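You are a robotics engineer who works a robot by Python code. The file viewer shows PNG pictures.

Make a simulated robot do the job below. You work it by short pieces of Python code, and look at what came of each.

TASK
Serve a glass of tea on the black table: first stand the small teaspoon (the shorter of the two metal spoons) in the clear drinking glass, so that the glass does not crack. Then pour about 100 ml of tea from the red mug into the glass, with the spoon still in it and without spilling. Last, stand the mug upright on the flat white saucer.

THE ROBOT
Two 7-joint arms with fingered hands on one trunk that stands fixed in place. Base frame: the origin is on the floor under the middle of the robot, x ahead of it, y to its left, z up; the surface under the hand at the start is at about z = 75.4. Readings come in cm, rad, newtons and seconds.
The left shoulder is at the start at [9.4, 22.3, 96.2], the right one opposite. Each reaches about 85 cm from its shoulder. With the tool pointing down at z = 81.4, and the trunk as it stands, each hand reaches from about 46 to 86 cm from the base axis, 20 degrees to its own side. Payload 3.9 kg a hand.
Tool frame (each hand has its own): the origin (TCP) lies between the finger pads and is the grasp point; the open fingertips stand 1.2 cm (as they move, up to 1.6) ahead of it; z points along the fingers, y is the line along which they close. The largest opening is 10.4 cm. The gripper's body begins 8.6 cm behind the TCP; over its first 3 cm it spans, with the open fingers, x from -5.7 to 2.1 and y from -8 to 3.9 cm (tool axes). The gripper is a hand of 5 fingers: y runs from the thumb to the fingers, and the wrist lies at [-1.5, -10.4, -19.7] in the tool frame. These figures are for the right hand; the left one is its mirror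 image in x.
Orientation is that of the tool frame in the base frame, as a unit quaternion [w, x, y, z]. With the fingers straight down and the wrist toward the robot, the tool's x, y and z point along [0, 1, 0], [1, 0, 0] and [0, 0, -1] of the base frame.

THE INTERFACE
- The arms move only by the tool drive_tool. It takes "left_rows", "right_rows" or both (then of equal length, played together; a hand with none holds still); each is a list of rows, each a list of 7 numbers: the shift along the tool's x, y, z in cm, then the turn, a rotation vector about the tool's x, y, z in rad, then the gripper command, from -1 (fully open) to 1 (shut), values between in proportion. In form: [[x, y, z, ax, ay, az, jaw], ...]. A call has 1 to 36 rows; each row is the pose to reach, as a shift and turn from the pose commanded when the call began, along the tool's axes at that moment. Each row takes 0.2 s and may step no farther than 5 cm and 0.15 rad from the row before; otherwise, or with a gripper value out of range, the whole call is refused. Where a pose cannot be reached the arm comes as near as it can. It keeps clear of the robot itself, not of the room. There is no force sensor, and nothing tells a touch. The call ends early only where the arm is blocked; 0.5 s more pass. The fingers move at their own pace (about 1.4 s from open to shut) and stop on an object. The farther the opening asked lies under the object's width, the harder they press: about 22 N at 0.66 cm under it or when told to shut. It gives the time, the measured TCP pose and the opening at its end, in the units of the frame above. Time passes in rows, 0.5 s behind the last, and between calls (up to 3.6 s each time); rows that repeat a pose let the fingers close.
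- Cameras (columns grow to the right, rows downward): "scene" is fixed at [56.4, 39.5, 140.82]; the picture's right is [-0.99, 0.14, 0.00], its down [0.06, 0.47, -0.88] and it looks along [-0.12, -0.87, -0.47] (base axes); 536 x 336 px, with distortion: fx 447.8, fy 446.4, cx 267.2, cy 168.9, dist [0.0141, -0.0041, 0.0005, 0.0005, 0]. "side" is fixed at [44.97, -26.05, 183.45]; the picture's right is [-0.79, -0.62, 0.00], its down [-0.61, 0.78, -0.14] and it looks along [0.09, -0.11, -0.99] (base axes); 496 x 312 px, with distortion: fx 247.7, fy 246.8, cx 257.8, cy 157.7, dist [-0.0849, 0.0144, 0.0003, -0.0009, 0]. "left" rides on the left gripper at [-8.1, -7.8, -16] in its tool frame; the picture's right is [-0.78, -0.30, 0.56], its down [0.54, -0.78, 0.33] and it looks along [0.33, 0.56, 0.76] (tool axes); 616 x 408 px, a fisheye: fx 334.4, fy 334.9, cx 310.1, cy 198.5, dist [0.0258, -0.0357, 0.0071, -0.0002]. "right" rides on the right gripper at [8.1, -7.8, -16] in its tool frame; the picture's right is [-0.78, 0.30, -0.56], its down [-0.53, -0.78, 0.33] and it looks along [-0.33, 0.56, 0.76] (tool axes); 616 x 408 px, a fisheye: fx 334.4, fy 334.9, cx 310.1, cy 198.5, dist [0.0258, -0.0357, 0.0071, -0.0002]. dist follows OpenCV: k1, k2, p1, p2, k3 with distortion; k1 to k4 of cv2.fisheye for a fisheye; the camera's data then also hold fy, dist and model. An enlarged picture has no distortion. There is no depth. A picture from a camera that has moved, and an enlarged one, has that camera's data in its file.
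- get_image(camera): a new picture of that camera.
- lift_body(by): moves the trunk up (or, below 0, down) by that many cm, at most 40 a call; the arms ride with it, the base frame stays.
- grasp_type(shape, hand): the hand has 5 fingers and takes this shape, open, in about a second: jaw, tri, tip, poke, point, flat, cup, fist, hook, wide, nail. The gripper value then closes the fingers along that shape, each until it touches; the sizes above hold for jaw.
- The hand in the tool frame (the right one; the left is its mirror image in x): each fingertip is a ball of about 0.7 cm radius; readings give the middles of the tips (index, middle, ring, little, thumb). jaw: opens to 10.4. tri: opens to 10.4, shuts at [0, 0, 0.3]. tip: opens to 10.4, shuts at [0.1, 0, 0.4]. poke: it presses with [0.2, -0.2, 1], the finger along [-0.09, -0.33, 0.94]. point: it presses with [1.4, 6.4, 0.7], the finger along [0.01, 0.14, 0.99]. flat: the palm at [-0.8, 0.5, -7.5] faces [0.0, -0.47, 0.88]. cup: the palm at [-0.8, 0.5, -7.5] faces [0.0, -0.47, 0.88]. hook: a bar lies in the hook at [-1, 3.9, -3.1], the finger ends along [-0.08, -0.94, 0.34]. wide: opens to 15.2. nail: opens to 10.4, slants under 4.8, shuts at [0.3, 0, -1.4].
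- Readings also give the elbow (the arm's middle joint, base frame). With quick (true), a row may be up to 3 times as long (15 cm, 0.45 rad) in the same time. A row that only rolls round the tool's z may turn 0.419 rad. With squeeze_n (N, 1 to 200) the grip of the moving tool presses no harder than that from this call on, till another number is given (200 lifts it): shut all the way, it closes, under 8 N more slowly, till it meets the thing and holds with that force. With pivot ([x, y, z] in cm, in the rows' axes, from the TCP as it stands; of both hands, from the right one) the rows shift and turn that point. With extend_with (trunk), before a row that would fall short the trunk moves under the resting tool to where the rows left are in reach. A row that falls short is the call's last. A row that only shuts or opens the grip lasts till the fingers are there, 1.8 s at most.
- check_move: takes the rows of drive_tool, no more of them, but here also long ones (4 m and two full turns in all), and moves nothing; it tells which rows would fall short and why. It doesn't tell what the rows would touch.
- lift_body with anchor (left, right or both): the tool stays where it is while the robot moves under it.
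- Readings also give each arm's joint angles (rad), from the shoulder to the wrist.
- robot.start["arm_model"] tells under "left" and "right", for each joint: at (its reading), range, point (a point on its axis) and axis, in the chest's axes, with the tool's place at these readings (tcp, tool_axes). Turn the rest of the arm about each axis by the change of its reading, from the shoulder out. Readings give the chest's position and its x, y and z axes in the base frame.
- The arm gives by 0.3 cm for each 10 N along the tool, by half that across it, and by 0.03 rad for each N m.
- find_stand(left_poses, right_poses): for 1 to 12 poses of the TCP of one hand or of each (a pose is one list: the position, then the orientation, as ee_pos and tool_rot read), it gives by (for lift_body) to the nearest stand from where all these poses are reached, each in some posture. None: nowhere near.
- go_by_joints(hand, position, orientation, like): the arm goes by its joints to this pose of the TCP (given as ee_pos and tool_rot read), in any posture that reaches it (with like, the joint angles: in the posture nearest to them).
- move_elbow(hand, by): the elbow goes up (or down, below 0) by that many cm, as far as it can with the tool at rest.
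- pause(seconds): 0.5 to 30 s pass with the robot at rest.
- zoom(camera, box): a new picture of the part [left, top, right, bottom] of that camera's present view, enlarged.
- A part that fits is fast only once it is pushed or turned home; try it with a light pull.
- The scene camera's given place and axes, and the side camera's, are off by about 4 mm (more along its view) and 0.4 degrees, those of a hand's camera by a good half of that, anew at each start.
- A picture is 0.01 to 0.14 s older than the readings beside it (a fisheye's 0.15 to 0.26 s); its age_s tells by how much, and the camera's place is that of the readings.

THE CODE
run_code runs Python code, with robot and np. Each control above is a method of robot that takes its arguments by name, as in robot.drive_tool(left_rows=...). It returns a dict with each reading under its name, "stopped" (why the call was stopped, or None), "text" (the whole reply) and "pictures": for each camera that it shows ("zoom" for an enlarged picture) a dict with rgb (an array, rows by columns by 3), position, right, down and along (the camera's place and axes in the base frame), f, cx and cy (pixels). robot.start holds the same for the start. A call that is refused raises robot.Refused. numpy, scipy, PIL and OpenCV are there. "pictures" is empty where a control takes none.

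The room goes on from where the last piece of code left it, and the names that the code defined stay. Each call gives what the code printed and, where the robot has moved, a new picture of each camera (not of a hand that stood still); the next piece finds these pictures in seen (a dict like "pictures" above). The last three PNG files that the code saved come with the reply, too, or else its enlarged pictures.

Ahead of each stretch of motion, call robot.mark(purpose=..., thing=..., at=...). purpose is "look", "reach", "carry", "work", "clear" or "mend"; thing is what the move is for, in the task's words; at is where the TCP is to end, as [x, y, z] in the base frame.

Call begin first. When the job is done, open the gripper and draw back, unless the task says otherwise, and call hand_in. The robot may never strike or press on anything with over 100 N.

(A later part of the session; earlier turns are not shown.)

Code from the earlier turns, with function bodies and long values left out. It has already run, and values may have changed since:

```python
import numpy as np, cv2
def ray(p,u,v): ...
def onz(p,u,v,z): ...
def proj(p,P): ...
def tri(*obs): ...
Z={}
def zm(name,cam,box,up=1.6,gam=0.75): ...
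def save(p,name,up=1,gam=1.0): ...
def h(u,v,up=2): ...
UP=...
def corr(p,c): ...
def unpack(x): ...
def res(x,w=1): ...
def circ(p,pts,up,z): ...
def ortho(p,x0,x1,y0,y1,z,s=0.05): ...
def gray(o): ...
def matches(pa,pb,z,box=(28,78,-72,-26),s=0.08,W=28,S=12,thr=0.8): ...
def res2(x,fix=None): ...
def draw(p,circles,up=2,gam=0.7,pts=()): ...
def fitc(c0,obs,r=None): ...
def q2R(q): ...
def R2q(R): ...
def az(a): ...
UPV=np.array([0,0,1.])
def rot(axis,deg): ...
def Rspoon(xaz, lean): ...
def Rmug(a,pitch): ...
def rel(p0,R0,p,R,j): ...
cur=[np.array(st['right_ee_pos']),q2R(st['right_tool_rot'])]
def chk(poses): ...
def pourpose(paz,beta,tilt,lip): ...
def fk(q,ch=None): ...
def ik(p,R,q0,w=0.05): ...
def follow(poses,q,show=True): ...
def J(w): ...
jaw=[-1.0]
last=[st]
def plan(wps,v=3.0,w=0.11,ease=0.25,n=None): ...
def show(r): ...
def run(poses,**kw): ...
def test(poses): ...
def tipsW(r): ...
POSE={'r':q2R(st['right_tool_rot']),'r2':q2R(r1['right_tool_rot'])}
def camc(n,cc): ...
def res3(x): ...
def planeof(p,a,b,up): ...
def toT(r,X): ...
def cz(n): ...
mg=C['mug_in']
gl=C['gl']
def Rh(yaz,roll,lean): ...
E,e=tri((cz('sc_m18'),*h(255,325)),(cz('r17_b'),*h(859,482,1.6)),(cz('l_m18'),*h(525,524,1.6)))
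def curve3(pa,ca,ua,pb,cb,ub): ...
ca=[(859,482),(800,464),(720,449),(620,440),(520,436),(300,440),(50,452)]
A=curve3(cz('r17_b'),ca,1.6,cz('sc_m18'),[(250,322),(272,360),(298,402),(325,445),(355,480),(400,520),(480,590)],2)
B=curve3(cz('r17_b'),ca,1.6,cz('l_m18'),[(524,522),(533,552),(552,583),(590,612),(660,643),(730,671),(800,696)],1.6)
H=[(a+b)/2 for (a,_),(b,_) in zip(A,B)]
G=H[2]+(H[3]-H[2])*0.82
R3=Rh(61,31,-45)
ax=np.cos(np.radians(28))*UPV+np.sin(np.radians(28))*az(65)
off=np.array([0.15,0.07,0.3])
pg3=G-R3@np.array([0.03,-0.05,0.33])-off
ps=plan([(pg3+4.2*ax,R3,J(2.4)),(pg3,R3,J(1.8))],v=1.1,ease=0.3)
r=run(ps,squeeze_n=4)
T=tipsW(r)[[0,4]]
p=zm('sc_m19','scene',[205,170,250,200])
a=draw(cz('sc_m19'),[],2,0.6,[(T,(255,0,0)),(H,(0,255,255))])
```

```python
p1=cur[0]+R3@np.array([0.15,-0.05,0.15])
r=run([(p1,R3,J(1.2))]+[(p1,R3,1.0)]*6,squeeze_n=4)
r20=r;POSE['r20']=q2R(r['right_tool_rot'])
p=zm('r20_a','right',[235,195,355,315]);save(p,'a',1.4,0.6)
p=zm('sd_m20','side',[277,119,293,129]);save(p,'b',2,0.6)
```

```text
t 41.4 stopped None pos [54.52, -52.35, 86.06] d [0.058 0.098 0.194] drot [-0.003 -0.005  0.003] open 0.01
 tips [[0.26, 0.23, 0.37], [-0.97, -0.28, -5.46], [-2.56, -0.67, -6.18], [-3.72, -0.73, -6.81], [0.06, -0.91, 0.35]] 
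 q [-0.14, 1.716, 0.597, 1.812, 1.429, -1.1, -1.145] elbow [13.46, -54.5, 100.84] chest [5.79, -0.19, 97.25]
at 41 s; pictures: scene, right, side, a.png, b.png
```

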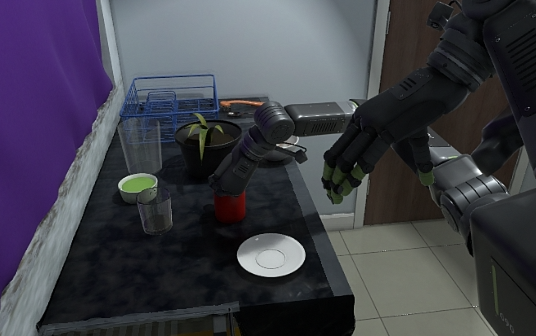

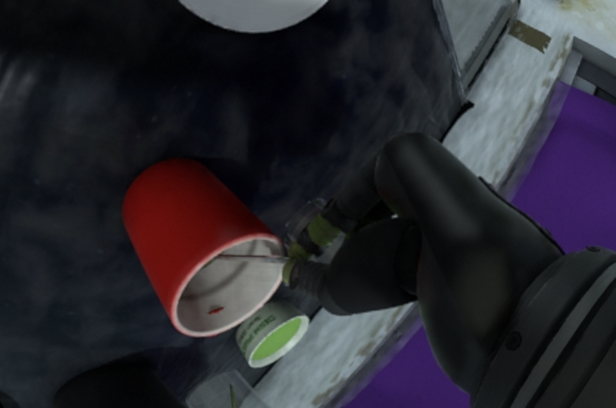

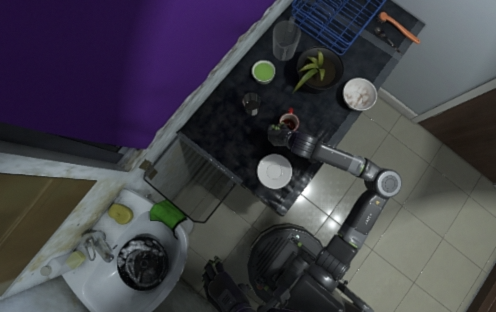

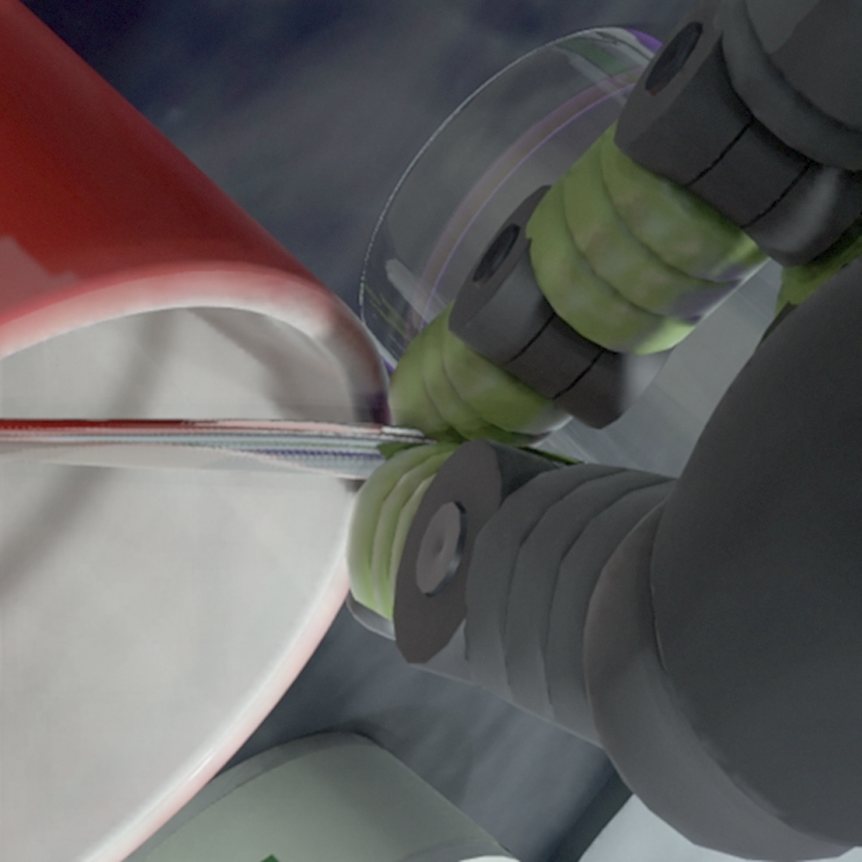

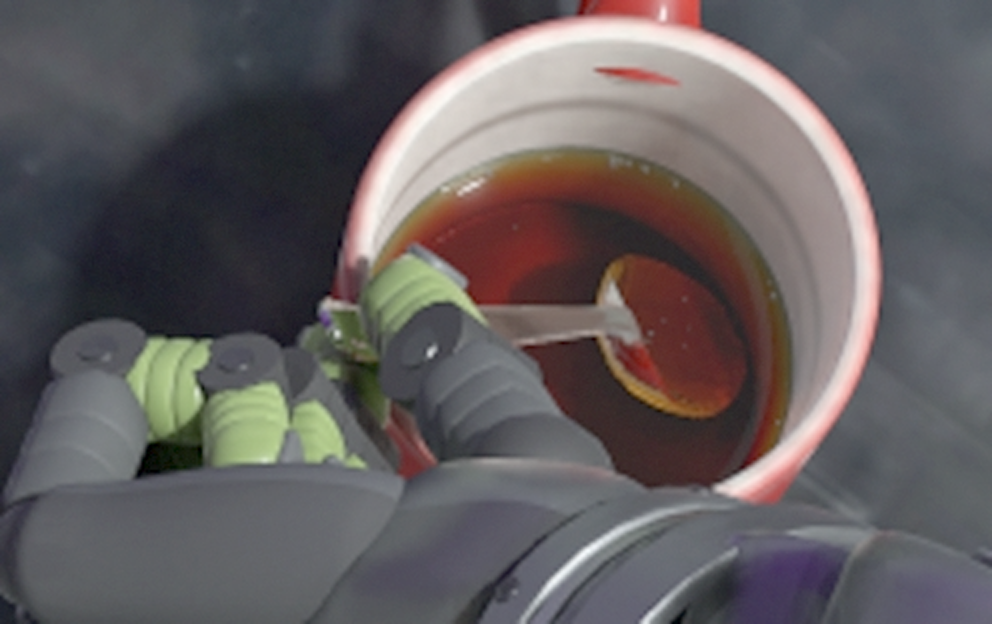

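```python
tipT=toT(r20,[51.55,-58.85,76.25]);print(tipT,np.linalg.norm(tipT))
off=np.array([0.12,0.08,0.27])
def bytip(X,R): return np.array(X)-R@tipT-off
Ra=Rh(61,26,-45);Rb=Rh(59,15,-45)
robot.mark(purpose='carry',thing='small teaspoon',at=[73.5,-51.5,88])
ps=plan([(bytip([51.65,-58.3,78.2],Ra),Ra,1),(bytip([51.9,-57.2,82],Rb),Rb,1)],v=1.0,w=0.05,ease=0.3);print(len(ps))
r=run(ps)
r21=r;POSE['r21']=q2R(r['right_tool_rot'])
p=zm('r21_a','right',[130,160,360,350]);save(p,'a',1.6,0.6)
p=zm('sc_m21','scene',[190,140,280,200]);save(p,'b',2,0.6)
```

```text
[ 8.203 -1.053  8.883] 12.137009516351219
11
t 43.9 stopped None pos [53.6, -53.38, 93.35] d [0.098 0.1   0.222] drot [-0.002 -0.004 -0.001] open 0.01
 tips [[0.15, 0.51, 0.54], [-0.97, -0.28, -5.46], [-2.47, -0.62, -6.31], [-3.72, -0.73, -6.81], [0.02, -0.89, 0.34]] 
 q [0.021, 1.618, 0.703, 1.71, 1.625, -1.189, -1.211] elbow [11.68, -54.97, 98.47] chest [5.78, -0.23, 97.25]
at 44 s; pictures: scene, right, side, a.png, b.png
```

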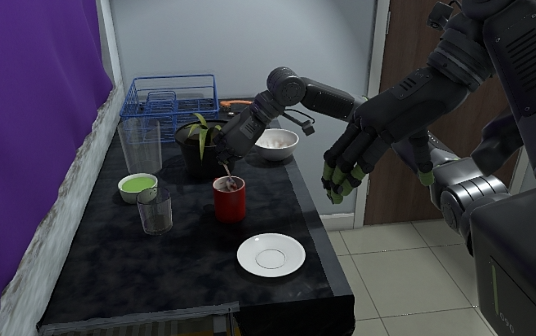

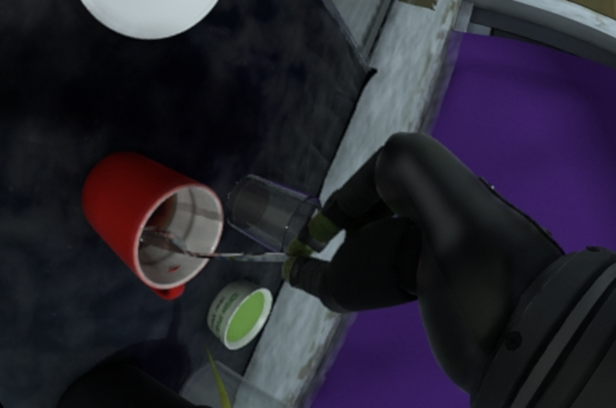

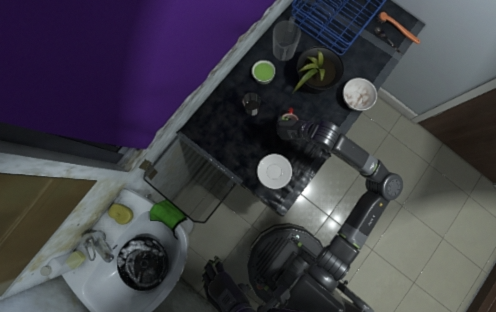

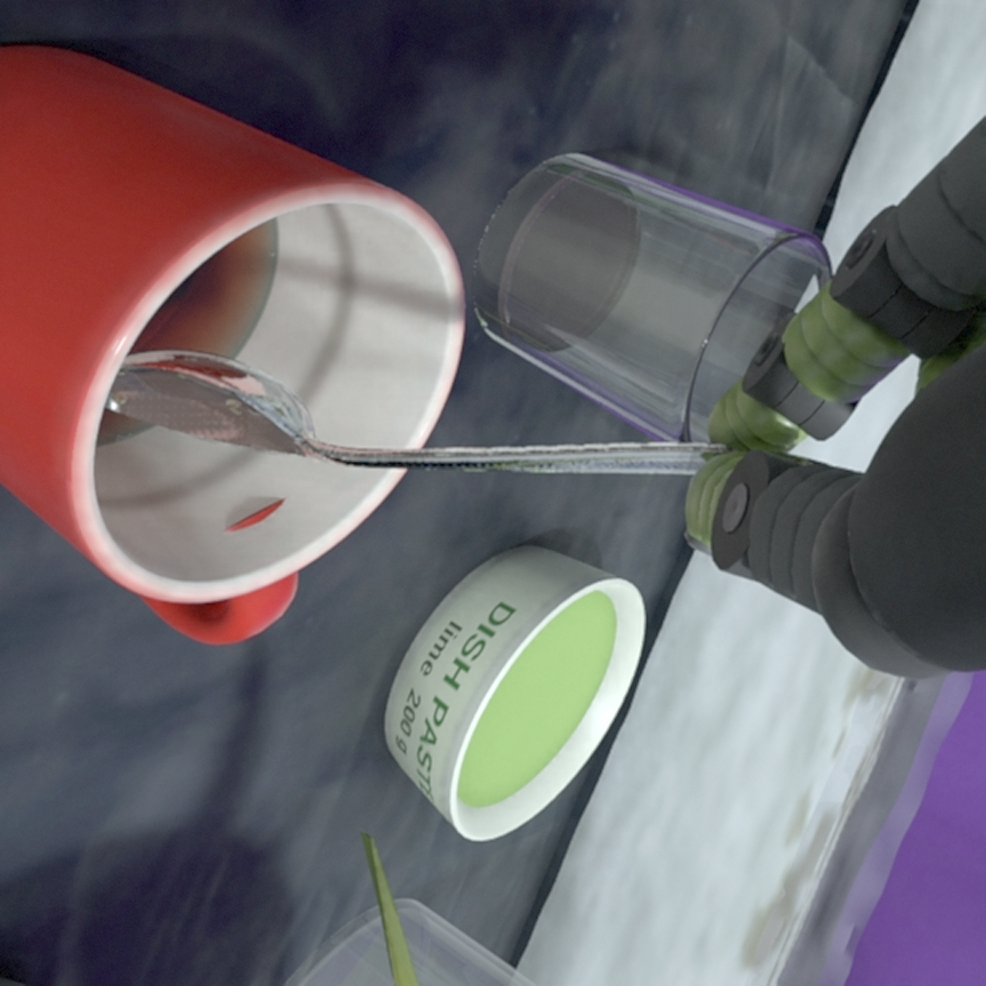

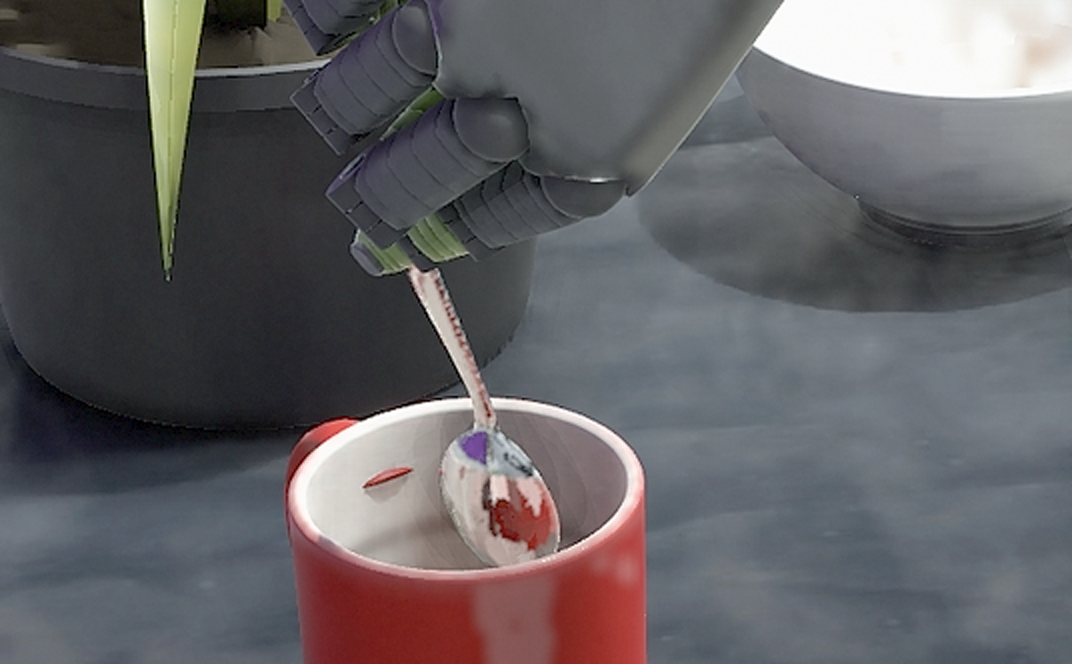

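```python
N,e=tri((cz('sc_m21'),*h(486,428)),(cz('r21_a'),*h(312,447,1.6)));print(N,e,toT(r21,N))
X,e=tri((cz('sc_m21'),*h(523,578)),(cz('r21_a'),*h(100,397,1.6)));print(X,e,toT(r21,X),np.linalg.norm(X-N))
tipT=toT(r21,X);neckT=toT(r21,N)
Rc=Rh(45,14,-45)
for R_ in(Rb,Rc,Rh(45,22,-45)):print(R_@tipT,R_@neckT)
g0=np.array([gl[0],gl[1],0])
wp=[(bytip([52.6,-56.8,86.6],Rb),Rb,1),(bytip([56,-56.2,87.2],Rb),Rh(57,14,-45),1),(bytip([66,-55,87.2],Rc),Rc,1),(bytip(g0-0.7*az(45)+[0,0,85.5],Rc),Rc,1),(bytip(g0-0.9*az(45)+[0,0,79],Rc),Rc,1)]
ps=plan(wp,v=1.5,w=0.05,ease=0.2);test(ps)
for p_,R_,_ in ps[::2]:print(p_+off+R_@tipT,p_+off+R_@neckT,p_)
q=follow([(p_,R_) for p_,R_,_ in wp],np.array(last[0]['right_joint angles']))
```

```text
[ 52.055 -56.423  86.464] [0.22, 0.22] [ 5.172 -1.51   5.481]
[ 51.409 -57.451  81.921] [0.3, 0.3] [ 8.526 -1.508  8.777] 4.702600527522733
[ -2.229  -4.055 -11.428] [-1.568 -3.034 -6.885]
[ -3.003  -3.253 -11.507] [-2.17  -2.479 -6.944]
[ -4.104  -4.355 -10.779] [-2.831 -3.14  -6.419]
25 every row is in reach
[ 51.394 -57.437  82.194] [ 52.056 -56.416  86.737] [ 53.504 -53.462  93.352]
[ 51.516 -57.287  83.802] [ 52.177 -56.266  88.345] [ 53.625 -53.313  94.96 ]
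[ 52.195 -56.955  86.121] [ 52.857 -55.933  90.664] [ 54.305 -52.98   97.279]
[ 54.269 -56.282  87.008] [ 54.926 -55.312  91.562] [ 56.397 -52.446  98.21 ]
[ 57.309 -55.802  87.143] [ 57.989 -54.89   91.706] [ 59.557 -52.141  98.38 ]
[ 60.131 -55.555  87.176] [ 60.862 -54.684  91.739] [ 62.592 -52.038  98.413]
[ 62.962 -55.325  87.194] [ 63.743 -54.498  91.757] [ 65.628 -51.965  98.431]
[ 65.71  -55.038  87.2  ] [ 66.538 -54.258  91.763] [ 68.572 -51.846  98.437]
[ 69.037 -54.64   86.415] [ 69.869 -53.866  90.978] [ 71.919 -51.467  97.652]
[ 69.992 -54.496  84.653] [ 70.824 -53.722  89.216] [ 72.874 -51.323  95.89 ]
[ 69.956 -54.532  81.959] [ 70.789 -53.757  86.522] [ 72.839 -51.358  93.195]
[ 69.886 -54.602  79.778] [ 70.719 -53.828  84.341] [ 72.769 -51.429  91.015]
[ 69.851 -54.637  79.   ] [ 70.684 -53.862  83.563] [ 72.734 -51.463  90.237]
[ 54.7 -52.8  97.8] [ 0.    1.75  0.72  1.61  1.74 -1.18 -1.23] err0.00 elb [ 13. -54. 103.] wr [ 40. -52. 115.]
[ 58.1 -52.2  98.4] [-0.1   1.88  0.72  1.51  1.8  -1.07 -1.2 ] err0.00 elb [ 15. -53. 106.] wr [ 44. -51. 115.]
[ 68.9 -51.8  98.4] [-0.45  2.25  0.76  1.11  1.9  -0.89 -1.06] err0.00 elb [ 25. -47. 111.] wr [ 55. -47. 116.]
[ 72.9 -51.3  96.7] [-0.6   2.36  0.82  0.92  1.98 -0.86 -1.14] err0.00 elb [ 29. -44. 110.] wr [ 59. -47. 114.]
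[ 72.7 -51.5  90.2] [-0.65  2.3   0.76  1.05  1.92 -0.72 -1.05] err0.00 elb [ 29. -46. 108.] wr [ 59. -47. 107.]
at 44 s; pictures: scene, side
```

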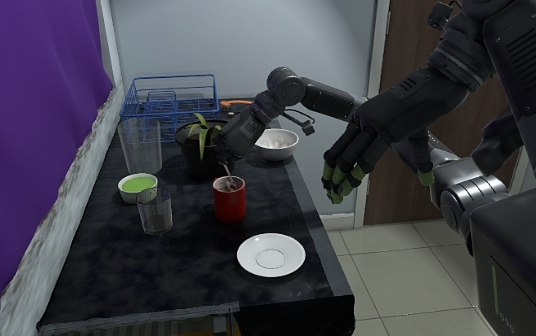

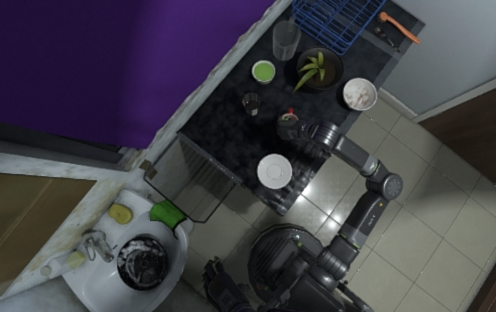

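```python
robot.mark(purpose='carry',thing='small teaspoon into the glass',at=[73.8,-50.5,88])
r=run(ps)
r22=r;POSE['r22']=q2R(r['right_tool_rot'])
p=zm('r22_a','right',[100,130,350,350]);save(p,'a',1.8,0.6)
p=zm('sc_g22','scene',[105,165,215,240]);save(p,'b',2,0.6)
```

```text
t 49.2 stopped None pos [72.84, -51.35, 90.61] d [0.106 0.113 0.373] drot [ 0.    -0.002  0.   ] open 0.01
 tips [[0.15, 0.51, 0.54], [-0.97, -0.28, -5.46], [-2.47, -0.62, -6.31], [-3.72, -0.73, -6.81], [0.02, -0.89, 0.34]] 
 q [-0.628, 2.297, 0.747, 1.065, 1.915, -0.719, -1.037] elbow [28.5, -46.21, 108.46] chest [5.75, -0.15, 97.19]
at 49 s; pictures: scene, right, side, a.png, b.png
```

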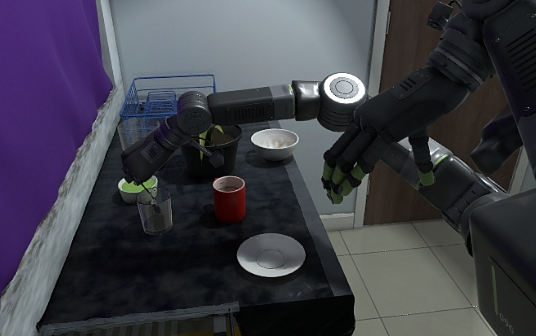

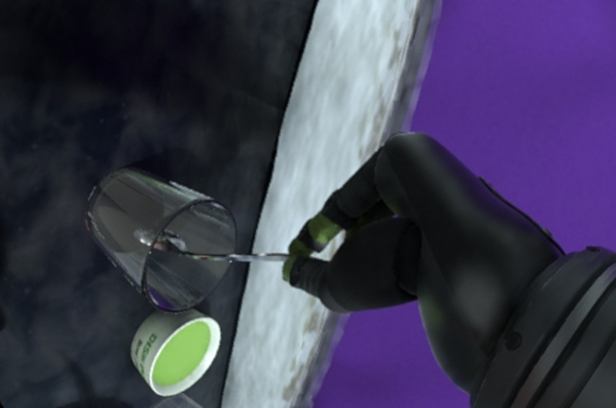

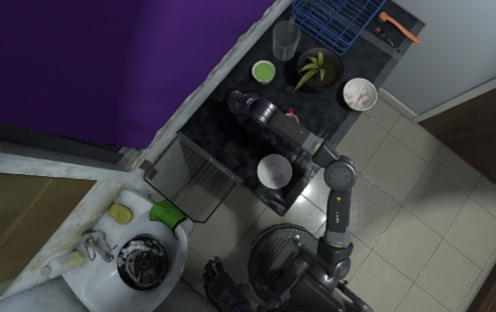

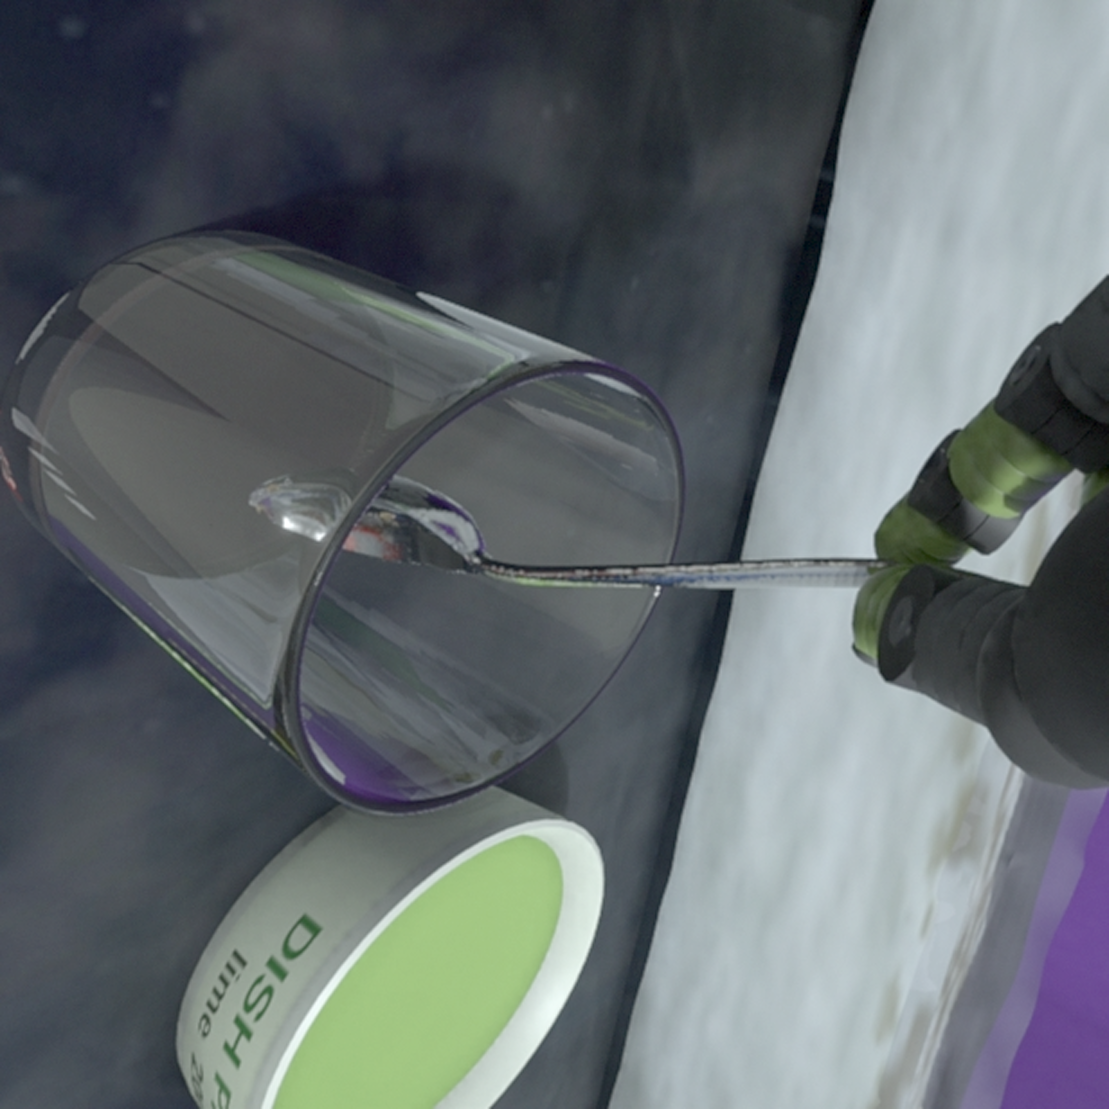

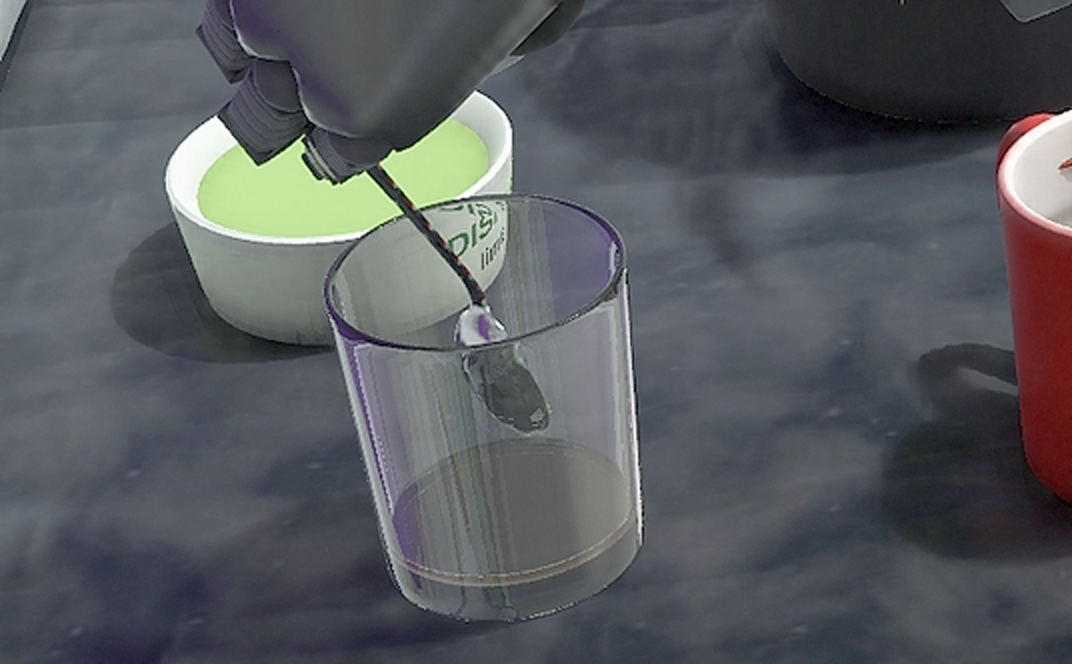

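```python
UP['r22_a']=1.8
X,e=tri((cz('sc_g22'),*h(537,432)),(cz('r22_a'),*h(250,500,1.8)));print(X,e,toT(r22,X))
N,e=tri((cz('sc_g22'),*h(479,304)),(cz('r22_a'),*h(482,565,1.8)));print(N,e,toT(r22,N))
print('rim',circ(cz('r22_a'),[(575,360),(650,390),(686,490),(660,600),(570,730),(410,815),(320,785),(286,680),(320,555),(400,450),(490,385)],1.8,gl[2]),gl)
print('floor',fitc(gl,[('r22_a',[(45,470),(75,375),(150,295),(250,265),(385,375),(385,450),(300,545),(190,578),(90,550)])]))
tipT=toT(r22,X);neckT=toT(r22,N);pinT=np.array([0.08,-0.19,0.44])
off=np.array([0.11,0.11,0.33])
for roll,rt in[(22,-0.9),(24,-0.9),(26,-0.9),(22,-0.3),(24,-0.3)]:
    R_=Rh(45,roll,-45);p_=bytip(g0+rt*az(45)+[0,0,76.9],R_)+off
    n_=p_+R_@neckT;pi=p_+R_@pinT;k=(84.6-n_[2])/(pi[2]-n_[2]);c=n_+k*(pi-n_)
    print(roll,rt,p_,'handle at rim radius',np.linalg.norm(c[:2]-gl[:2]),'pinch',pi)
```

```text
[ 69.603 -54.533  78.916] [0.02, 0.02] [ 8.84  -1.597  8.756]
[ 70.578 -53.908  83.66 ] [0.09, 0.09] [ 5.211 -1.638  5.489]
rim (array([ 70.639, -53.979,   4.009]), np.float64(0.05858726046231144)) [ 70.488 -54.     84.604   3.995]
floor (array([77.034,  3.253]), np.float64(0.21397300359132654))
22 -0.9 [ 74.236 -50.336  87.838] handle at rim radius 2.9862470359023203 pinch [ 74.194 -50.738  87.568]
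24 -0.9 [ 74.504 -50.069  87.617] handle at rim radius 3.3505130346552616 pinch [ 74.455 -50.478  87.358]
26 -0.9 [ 74.765 -49.807  87.383] handle at rim radius 3.7320686323824552 pinch [ 74.711 -50.222  87.136]
22 -0.3 [ 74.661 -49.912  87.838] handle at rim radius 3.5839461019184418 pinch [ 74.619 -50.314  87.568]
24 -0.3 [ 74.928 -49.645  87.617] handle at rim radius 3.948634619363917 pinch [ 74.879 -50.053  87.358]
at 49 s; pictures: none, as the robot has not moved
```

```python
Rd=Rh(45,24,-45);pd=bytip(g0+[0.1,0,0]-0.75*az(45)+[0,0,76.92],Rd)
r=run(plan([(pd,Rd,1)],v=0.7,w=0.04,ease=0.35))
r23=r;POSE['r23']=q2R(r['right_tool_rot'])
p=zm('r23_a','right',[100,130,350,350]);save(p,'a',1.6,0.6)
p=zm('sc_g23','scene',[105,165,215,240]);save(p,'b',2,0.6)
```

```text
t 51.3 stopped None pos [74.72, -50.05, 87.67] d [0.12  0.023 0.363] drot [-0.     0.001  0.001] open 0.01
 tips [[0.15, 0.51, 0.54], [-0.97, -0.28, -5.46], [-2.47, -0.62, -6.31], [-3.72, -0.73, -6.81], [0.02, -0.89, 0.34]] 
 q [-0.74, 2.45, 0.728, 0.922, 1.913, -0.796, -1.059] elbow [32.59, -42.18, 108.14] chest [5.77, -0.12, 97.19]
at 52 s; pictures: scene, right, side, a.png, b.png
```

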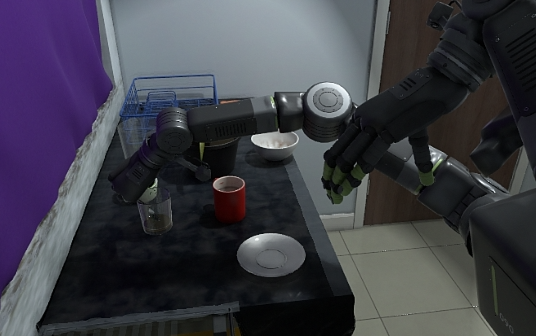

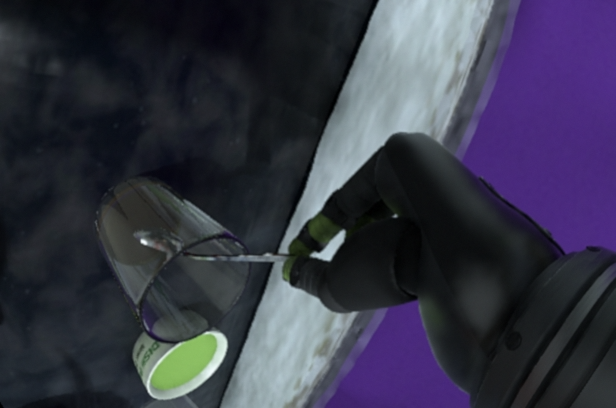

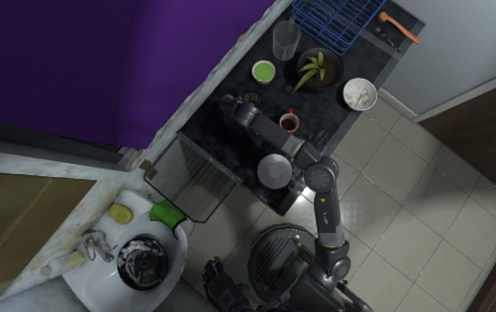

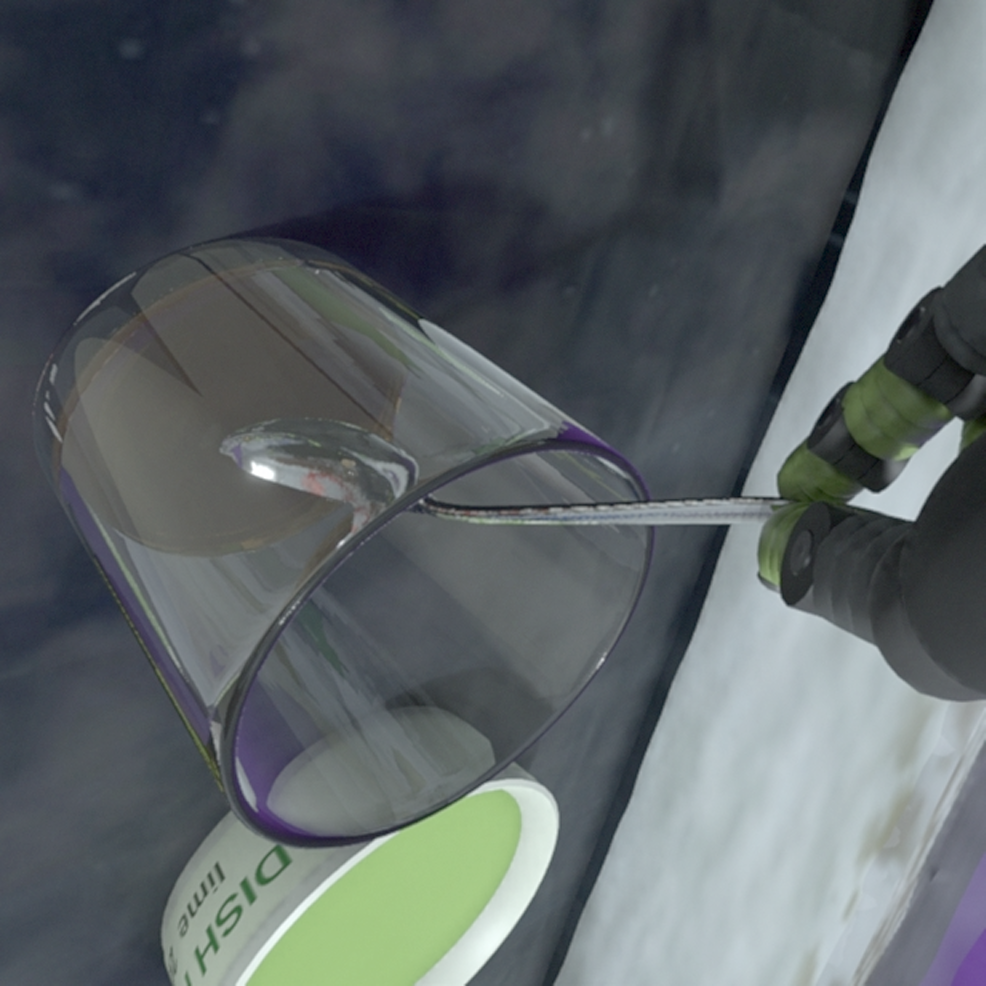

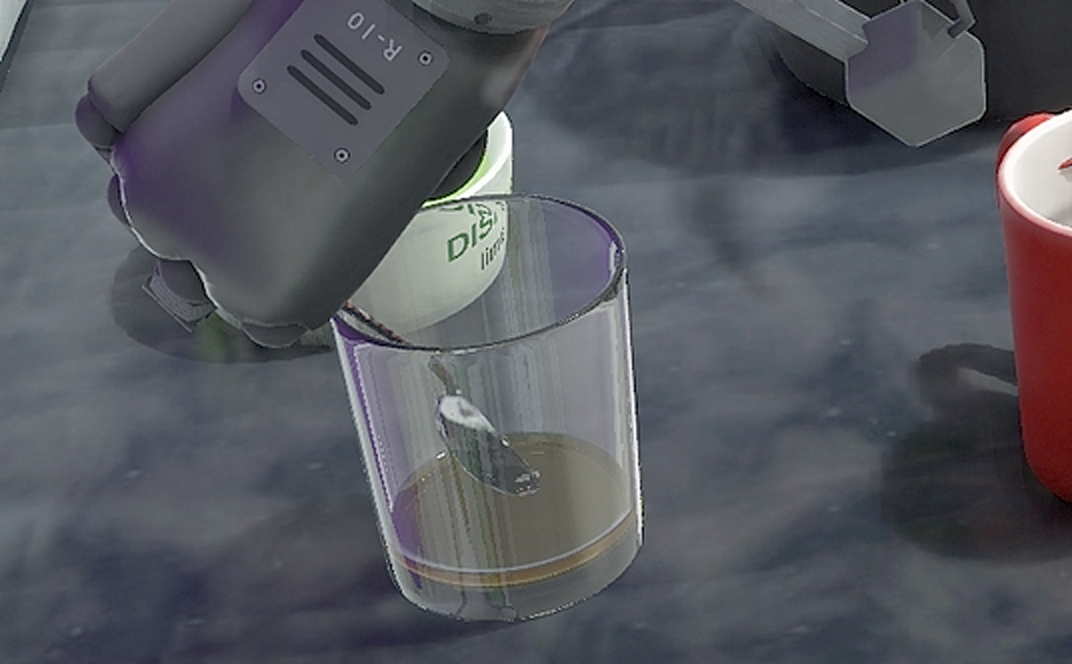

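```python
ax=np.cos(np.radians(24))*UPV+np.sin(np.radians(24))*az(45)
clear=pd+4.5*ax+1.5*az(135)
robot.mark(purpose='clear',thing='small teaspoon',at=[float(x) for x in clear])
ps=[(pd,Rd,J(0.6)),(pd,Rd,J(1.4)),(pd,Rd,J(2.2))];jaw0=jaw[0];jaw[0]=J(2.2)
ps+=plan([(pd+2.2*ax+0.3*az(135),Rd,J(3.2)),(pd+[-2,1.5,7.5],Rh(42,22,-47),J(5))],v=1.6,ease=0.3);jaw[0]=jaw0
test(ps)
r=run(ps)
r24=r;POSE['r24']=q2R(r['right_tool_rot'])
p=zm('r24_a','right',[70,100,300,330]);save(p,'a',1.8,0.6)
p=zm('sc_g24','scene',[110,180,200,240]);save(p,'b',2,0.6)
p=zm('sc_g24b','scene',[135,208,180,238]);save(p,'c',2,0.6)
```

```text
11 every row is in reach
t 55.7 stopped None pos [72.67, -48.59, 94.99] d [ 0.07  -0.017  0.183] drot [-0.004  0.003  0.002] open 4.88
 tips [[-0.03, 3.15, 0.44], [-0.88, -0.26, -4.79], [-2.46, -0.77, -5.52], [-3.62, -0.8, -6.18], [0.02, -3.19, 0.32]] 
 q [-0.56, 2.443, 0.698, 1.031, 1.854, -0.874, -0.942] elbow [29.95, -42.41, 111.87] chest [5.75, -0.12, 97.19]
at 56 s; pictures: scene, right, side, a.png, b.png, c.png
```

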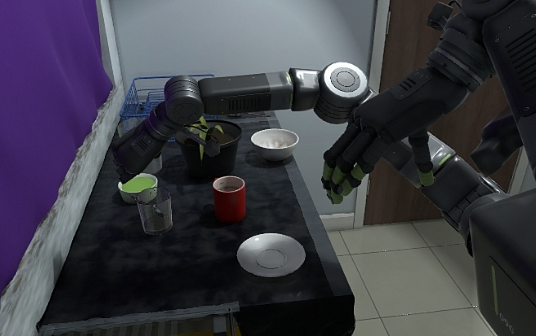

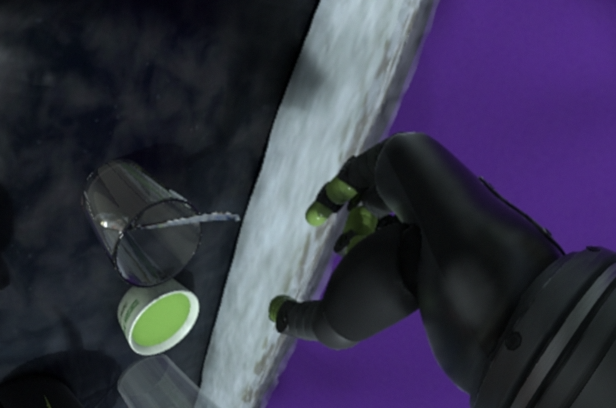

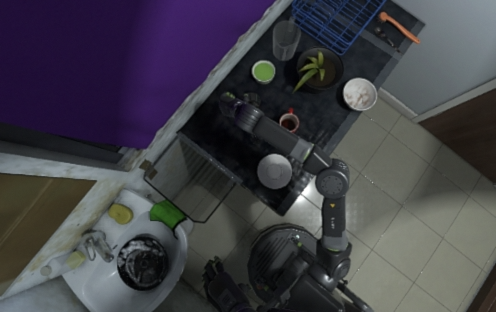

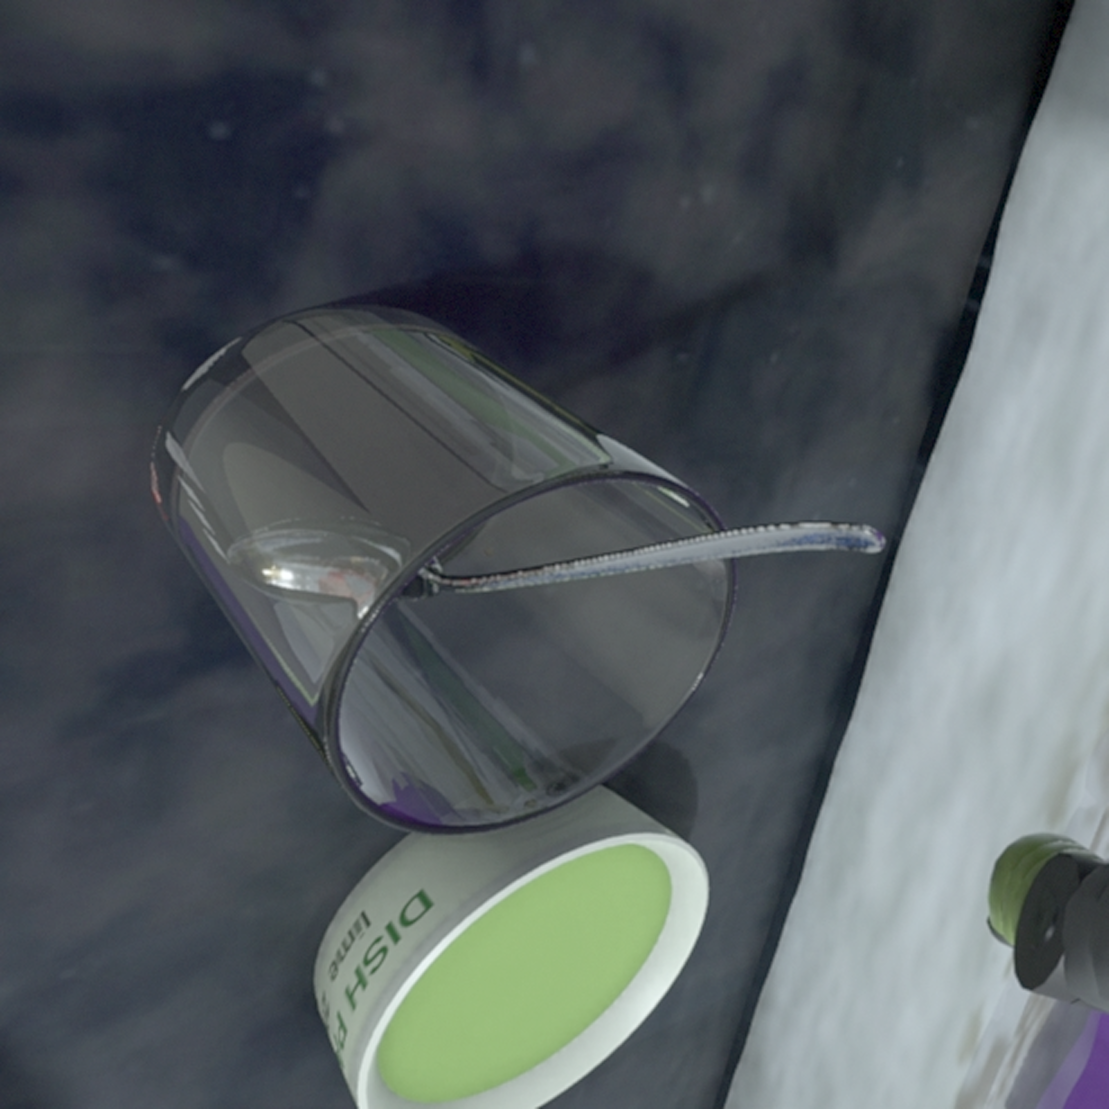

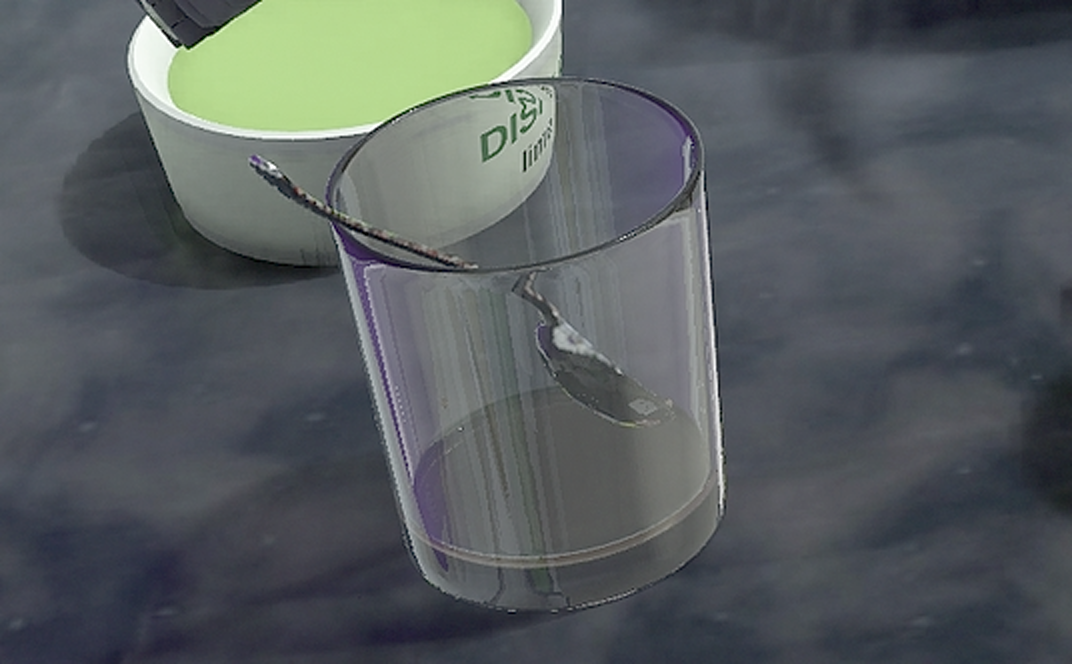

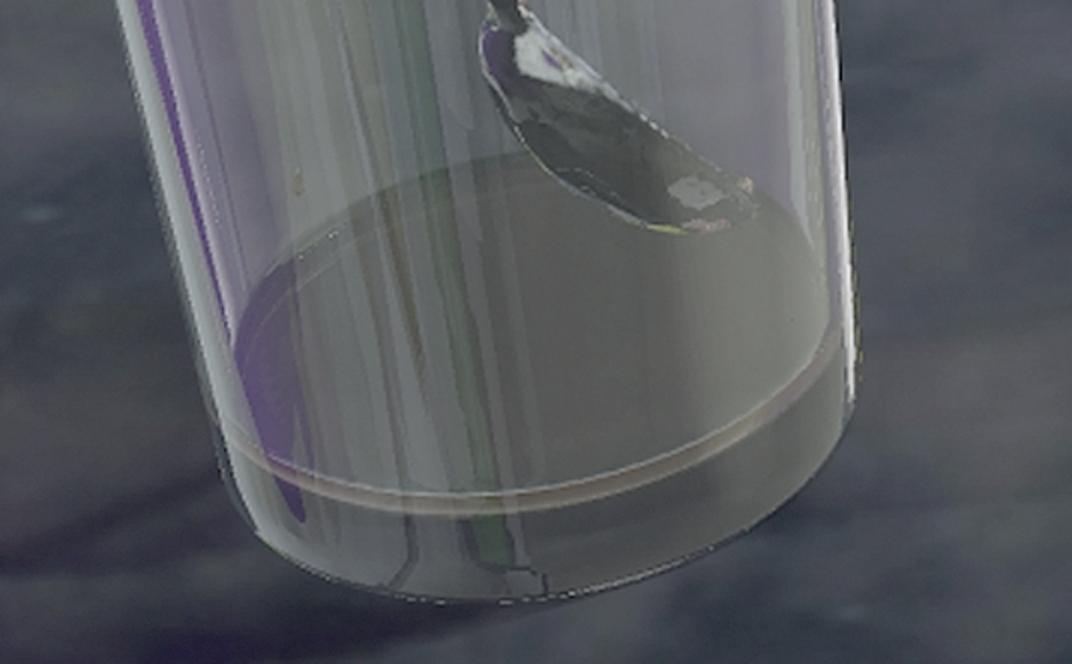

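```python
UP.update({'sc_g24':2,'sc_g24b':2,'sd_m15b':2,'r21_a':1.6,'r17_a':1.6,'r24_a':1.8})
print('spoon tip',tri((cz('sc_g24'),*h(676,412)),(cz('r24_a'),*h(226,555,1.8))),'end',tri((cz('sc_g24'),*h(253,159)),(cz('r24_a'),*h(884,541,1.8))))
print('film top',fitc(gl,[('sc_g24b',[(275,460),(350,486),(450,493),(560,487),(660,462),(750,415),(810,360),(825,300),(235,350),(290,250),(400,185),(520,152)])]))
p=zm('sd_m25','side',[277,112,301,136]);save(p,'a',2,0.7)
p=zm('l_m25','left',[576,0,616,50]);save(p,'b',1.6,0.7)
save(Z['r_mug']['rgb'][170:460,190:420],'c',4,0.55)
```

```text
spoon tip (array([ 68.105, -55.841,  76.882]), [0.06, 0.06]) end (array([ 75.231, -50.598,  87.582]), [0.14, 0.14])
film top (array([76.8 ,  3.32]), np.float64(0.12063121432622692))
at 56 s; pictures: a.png, b.png, c.png
```

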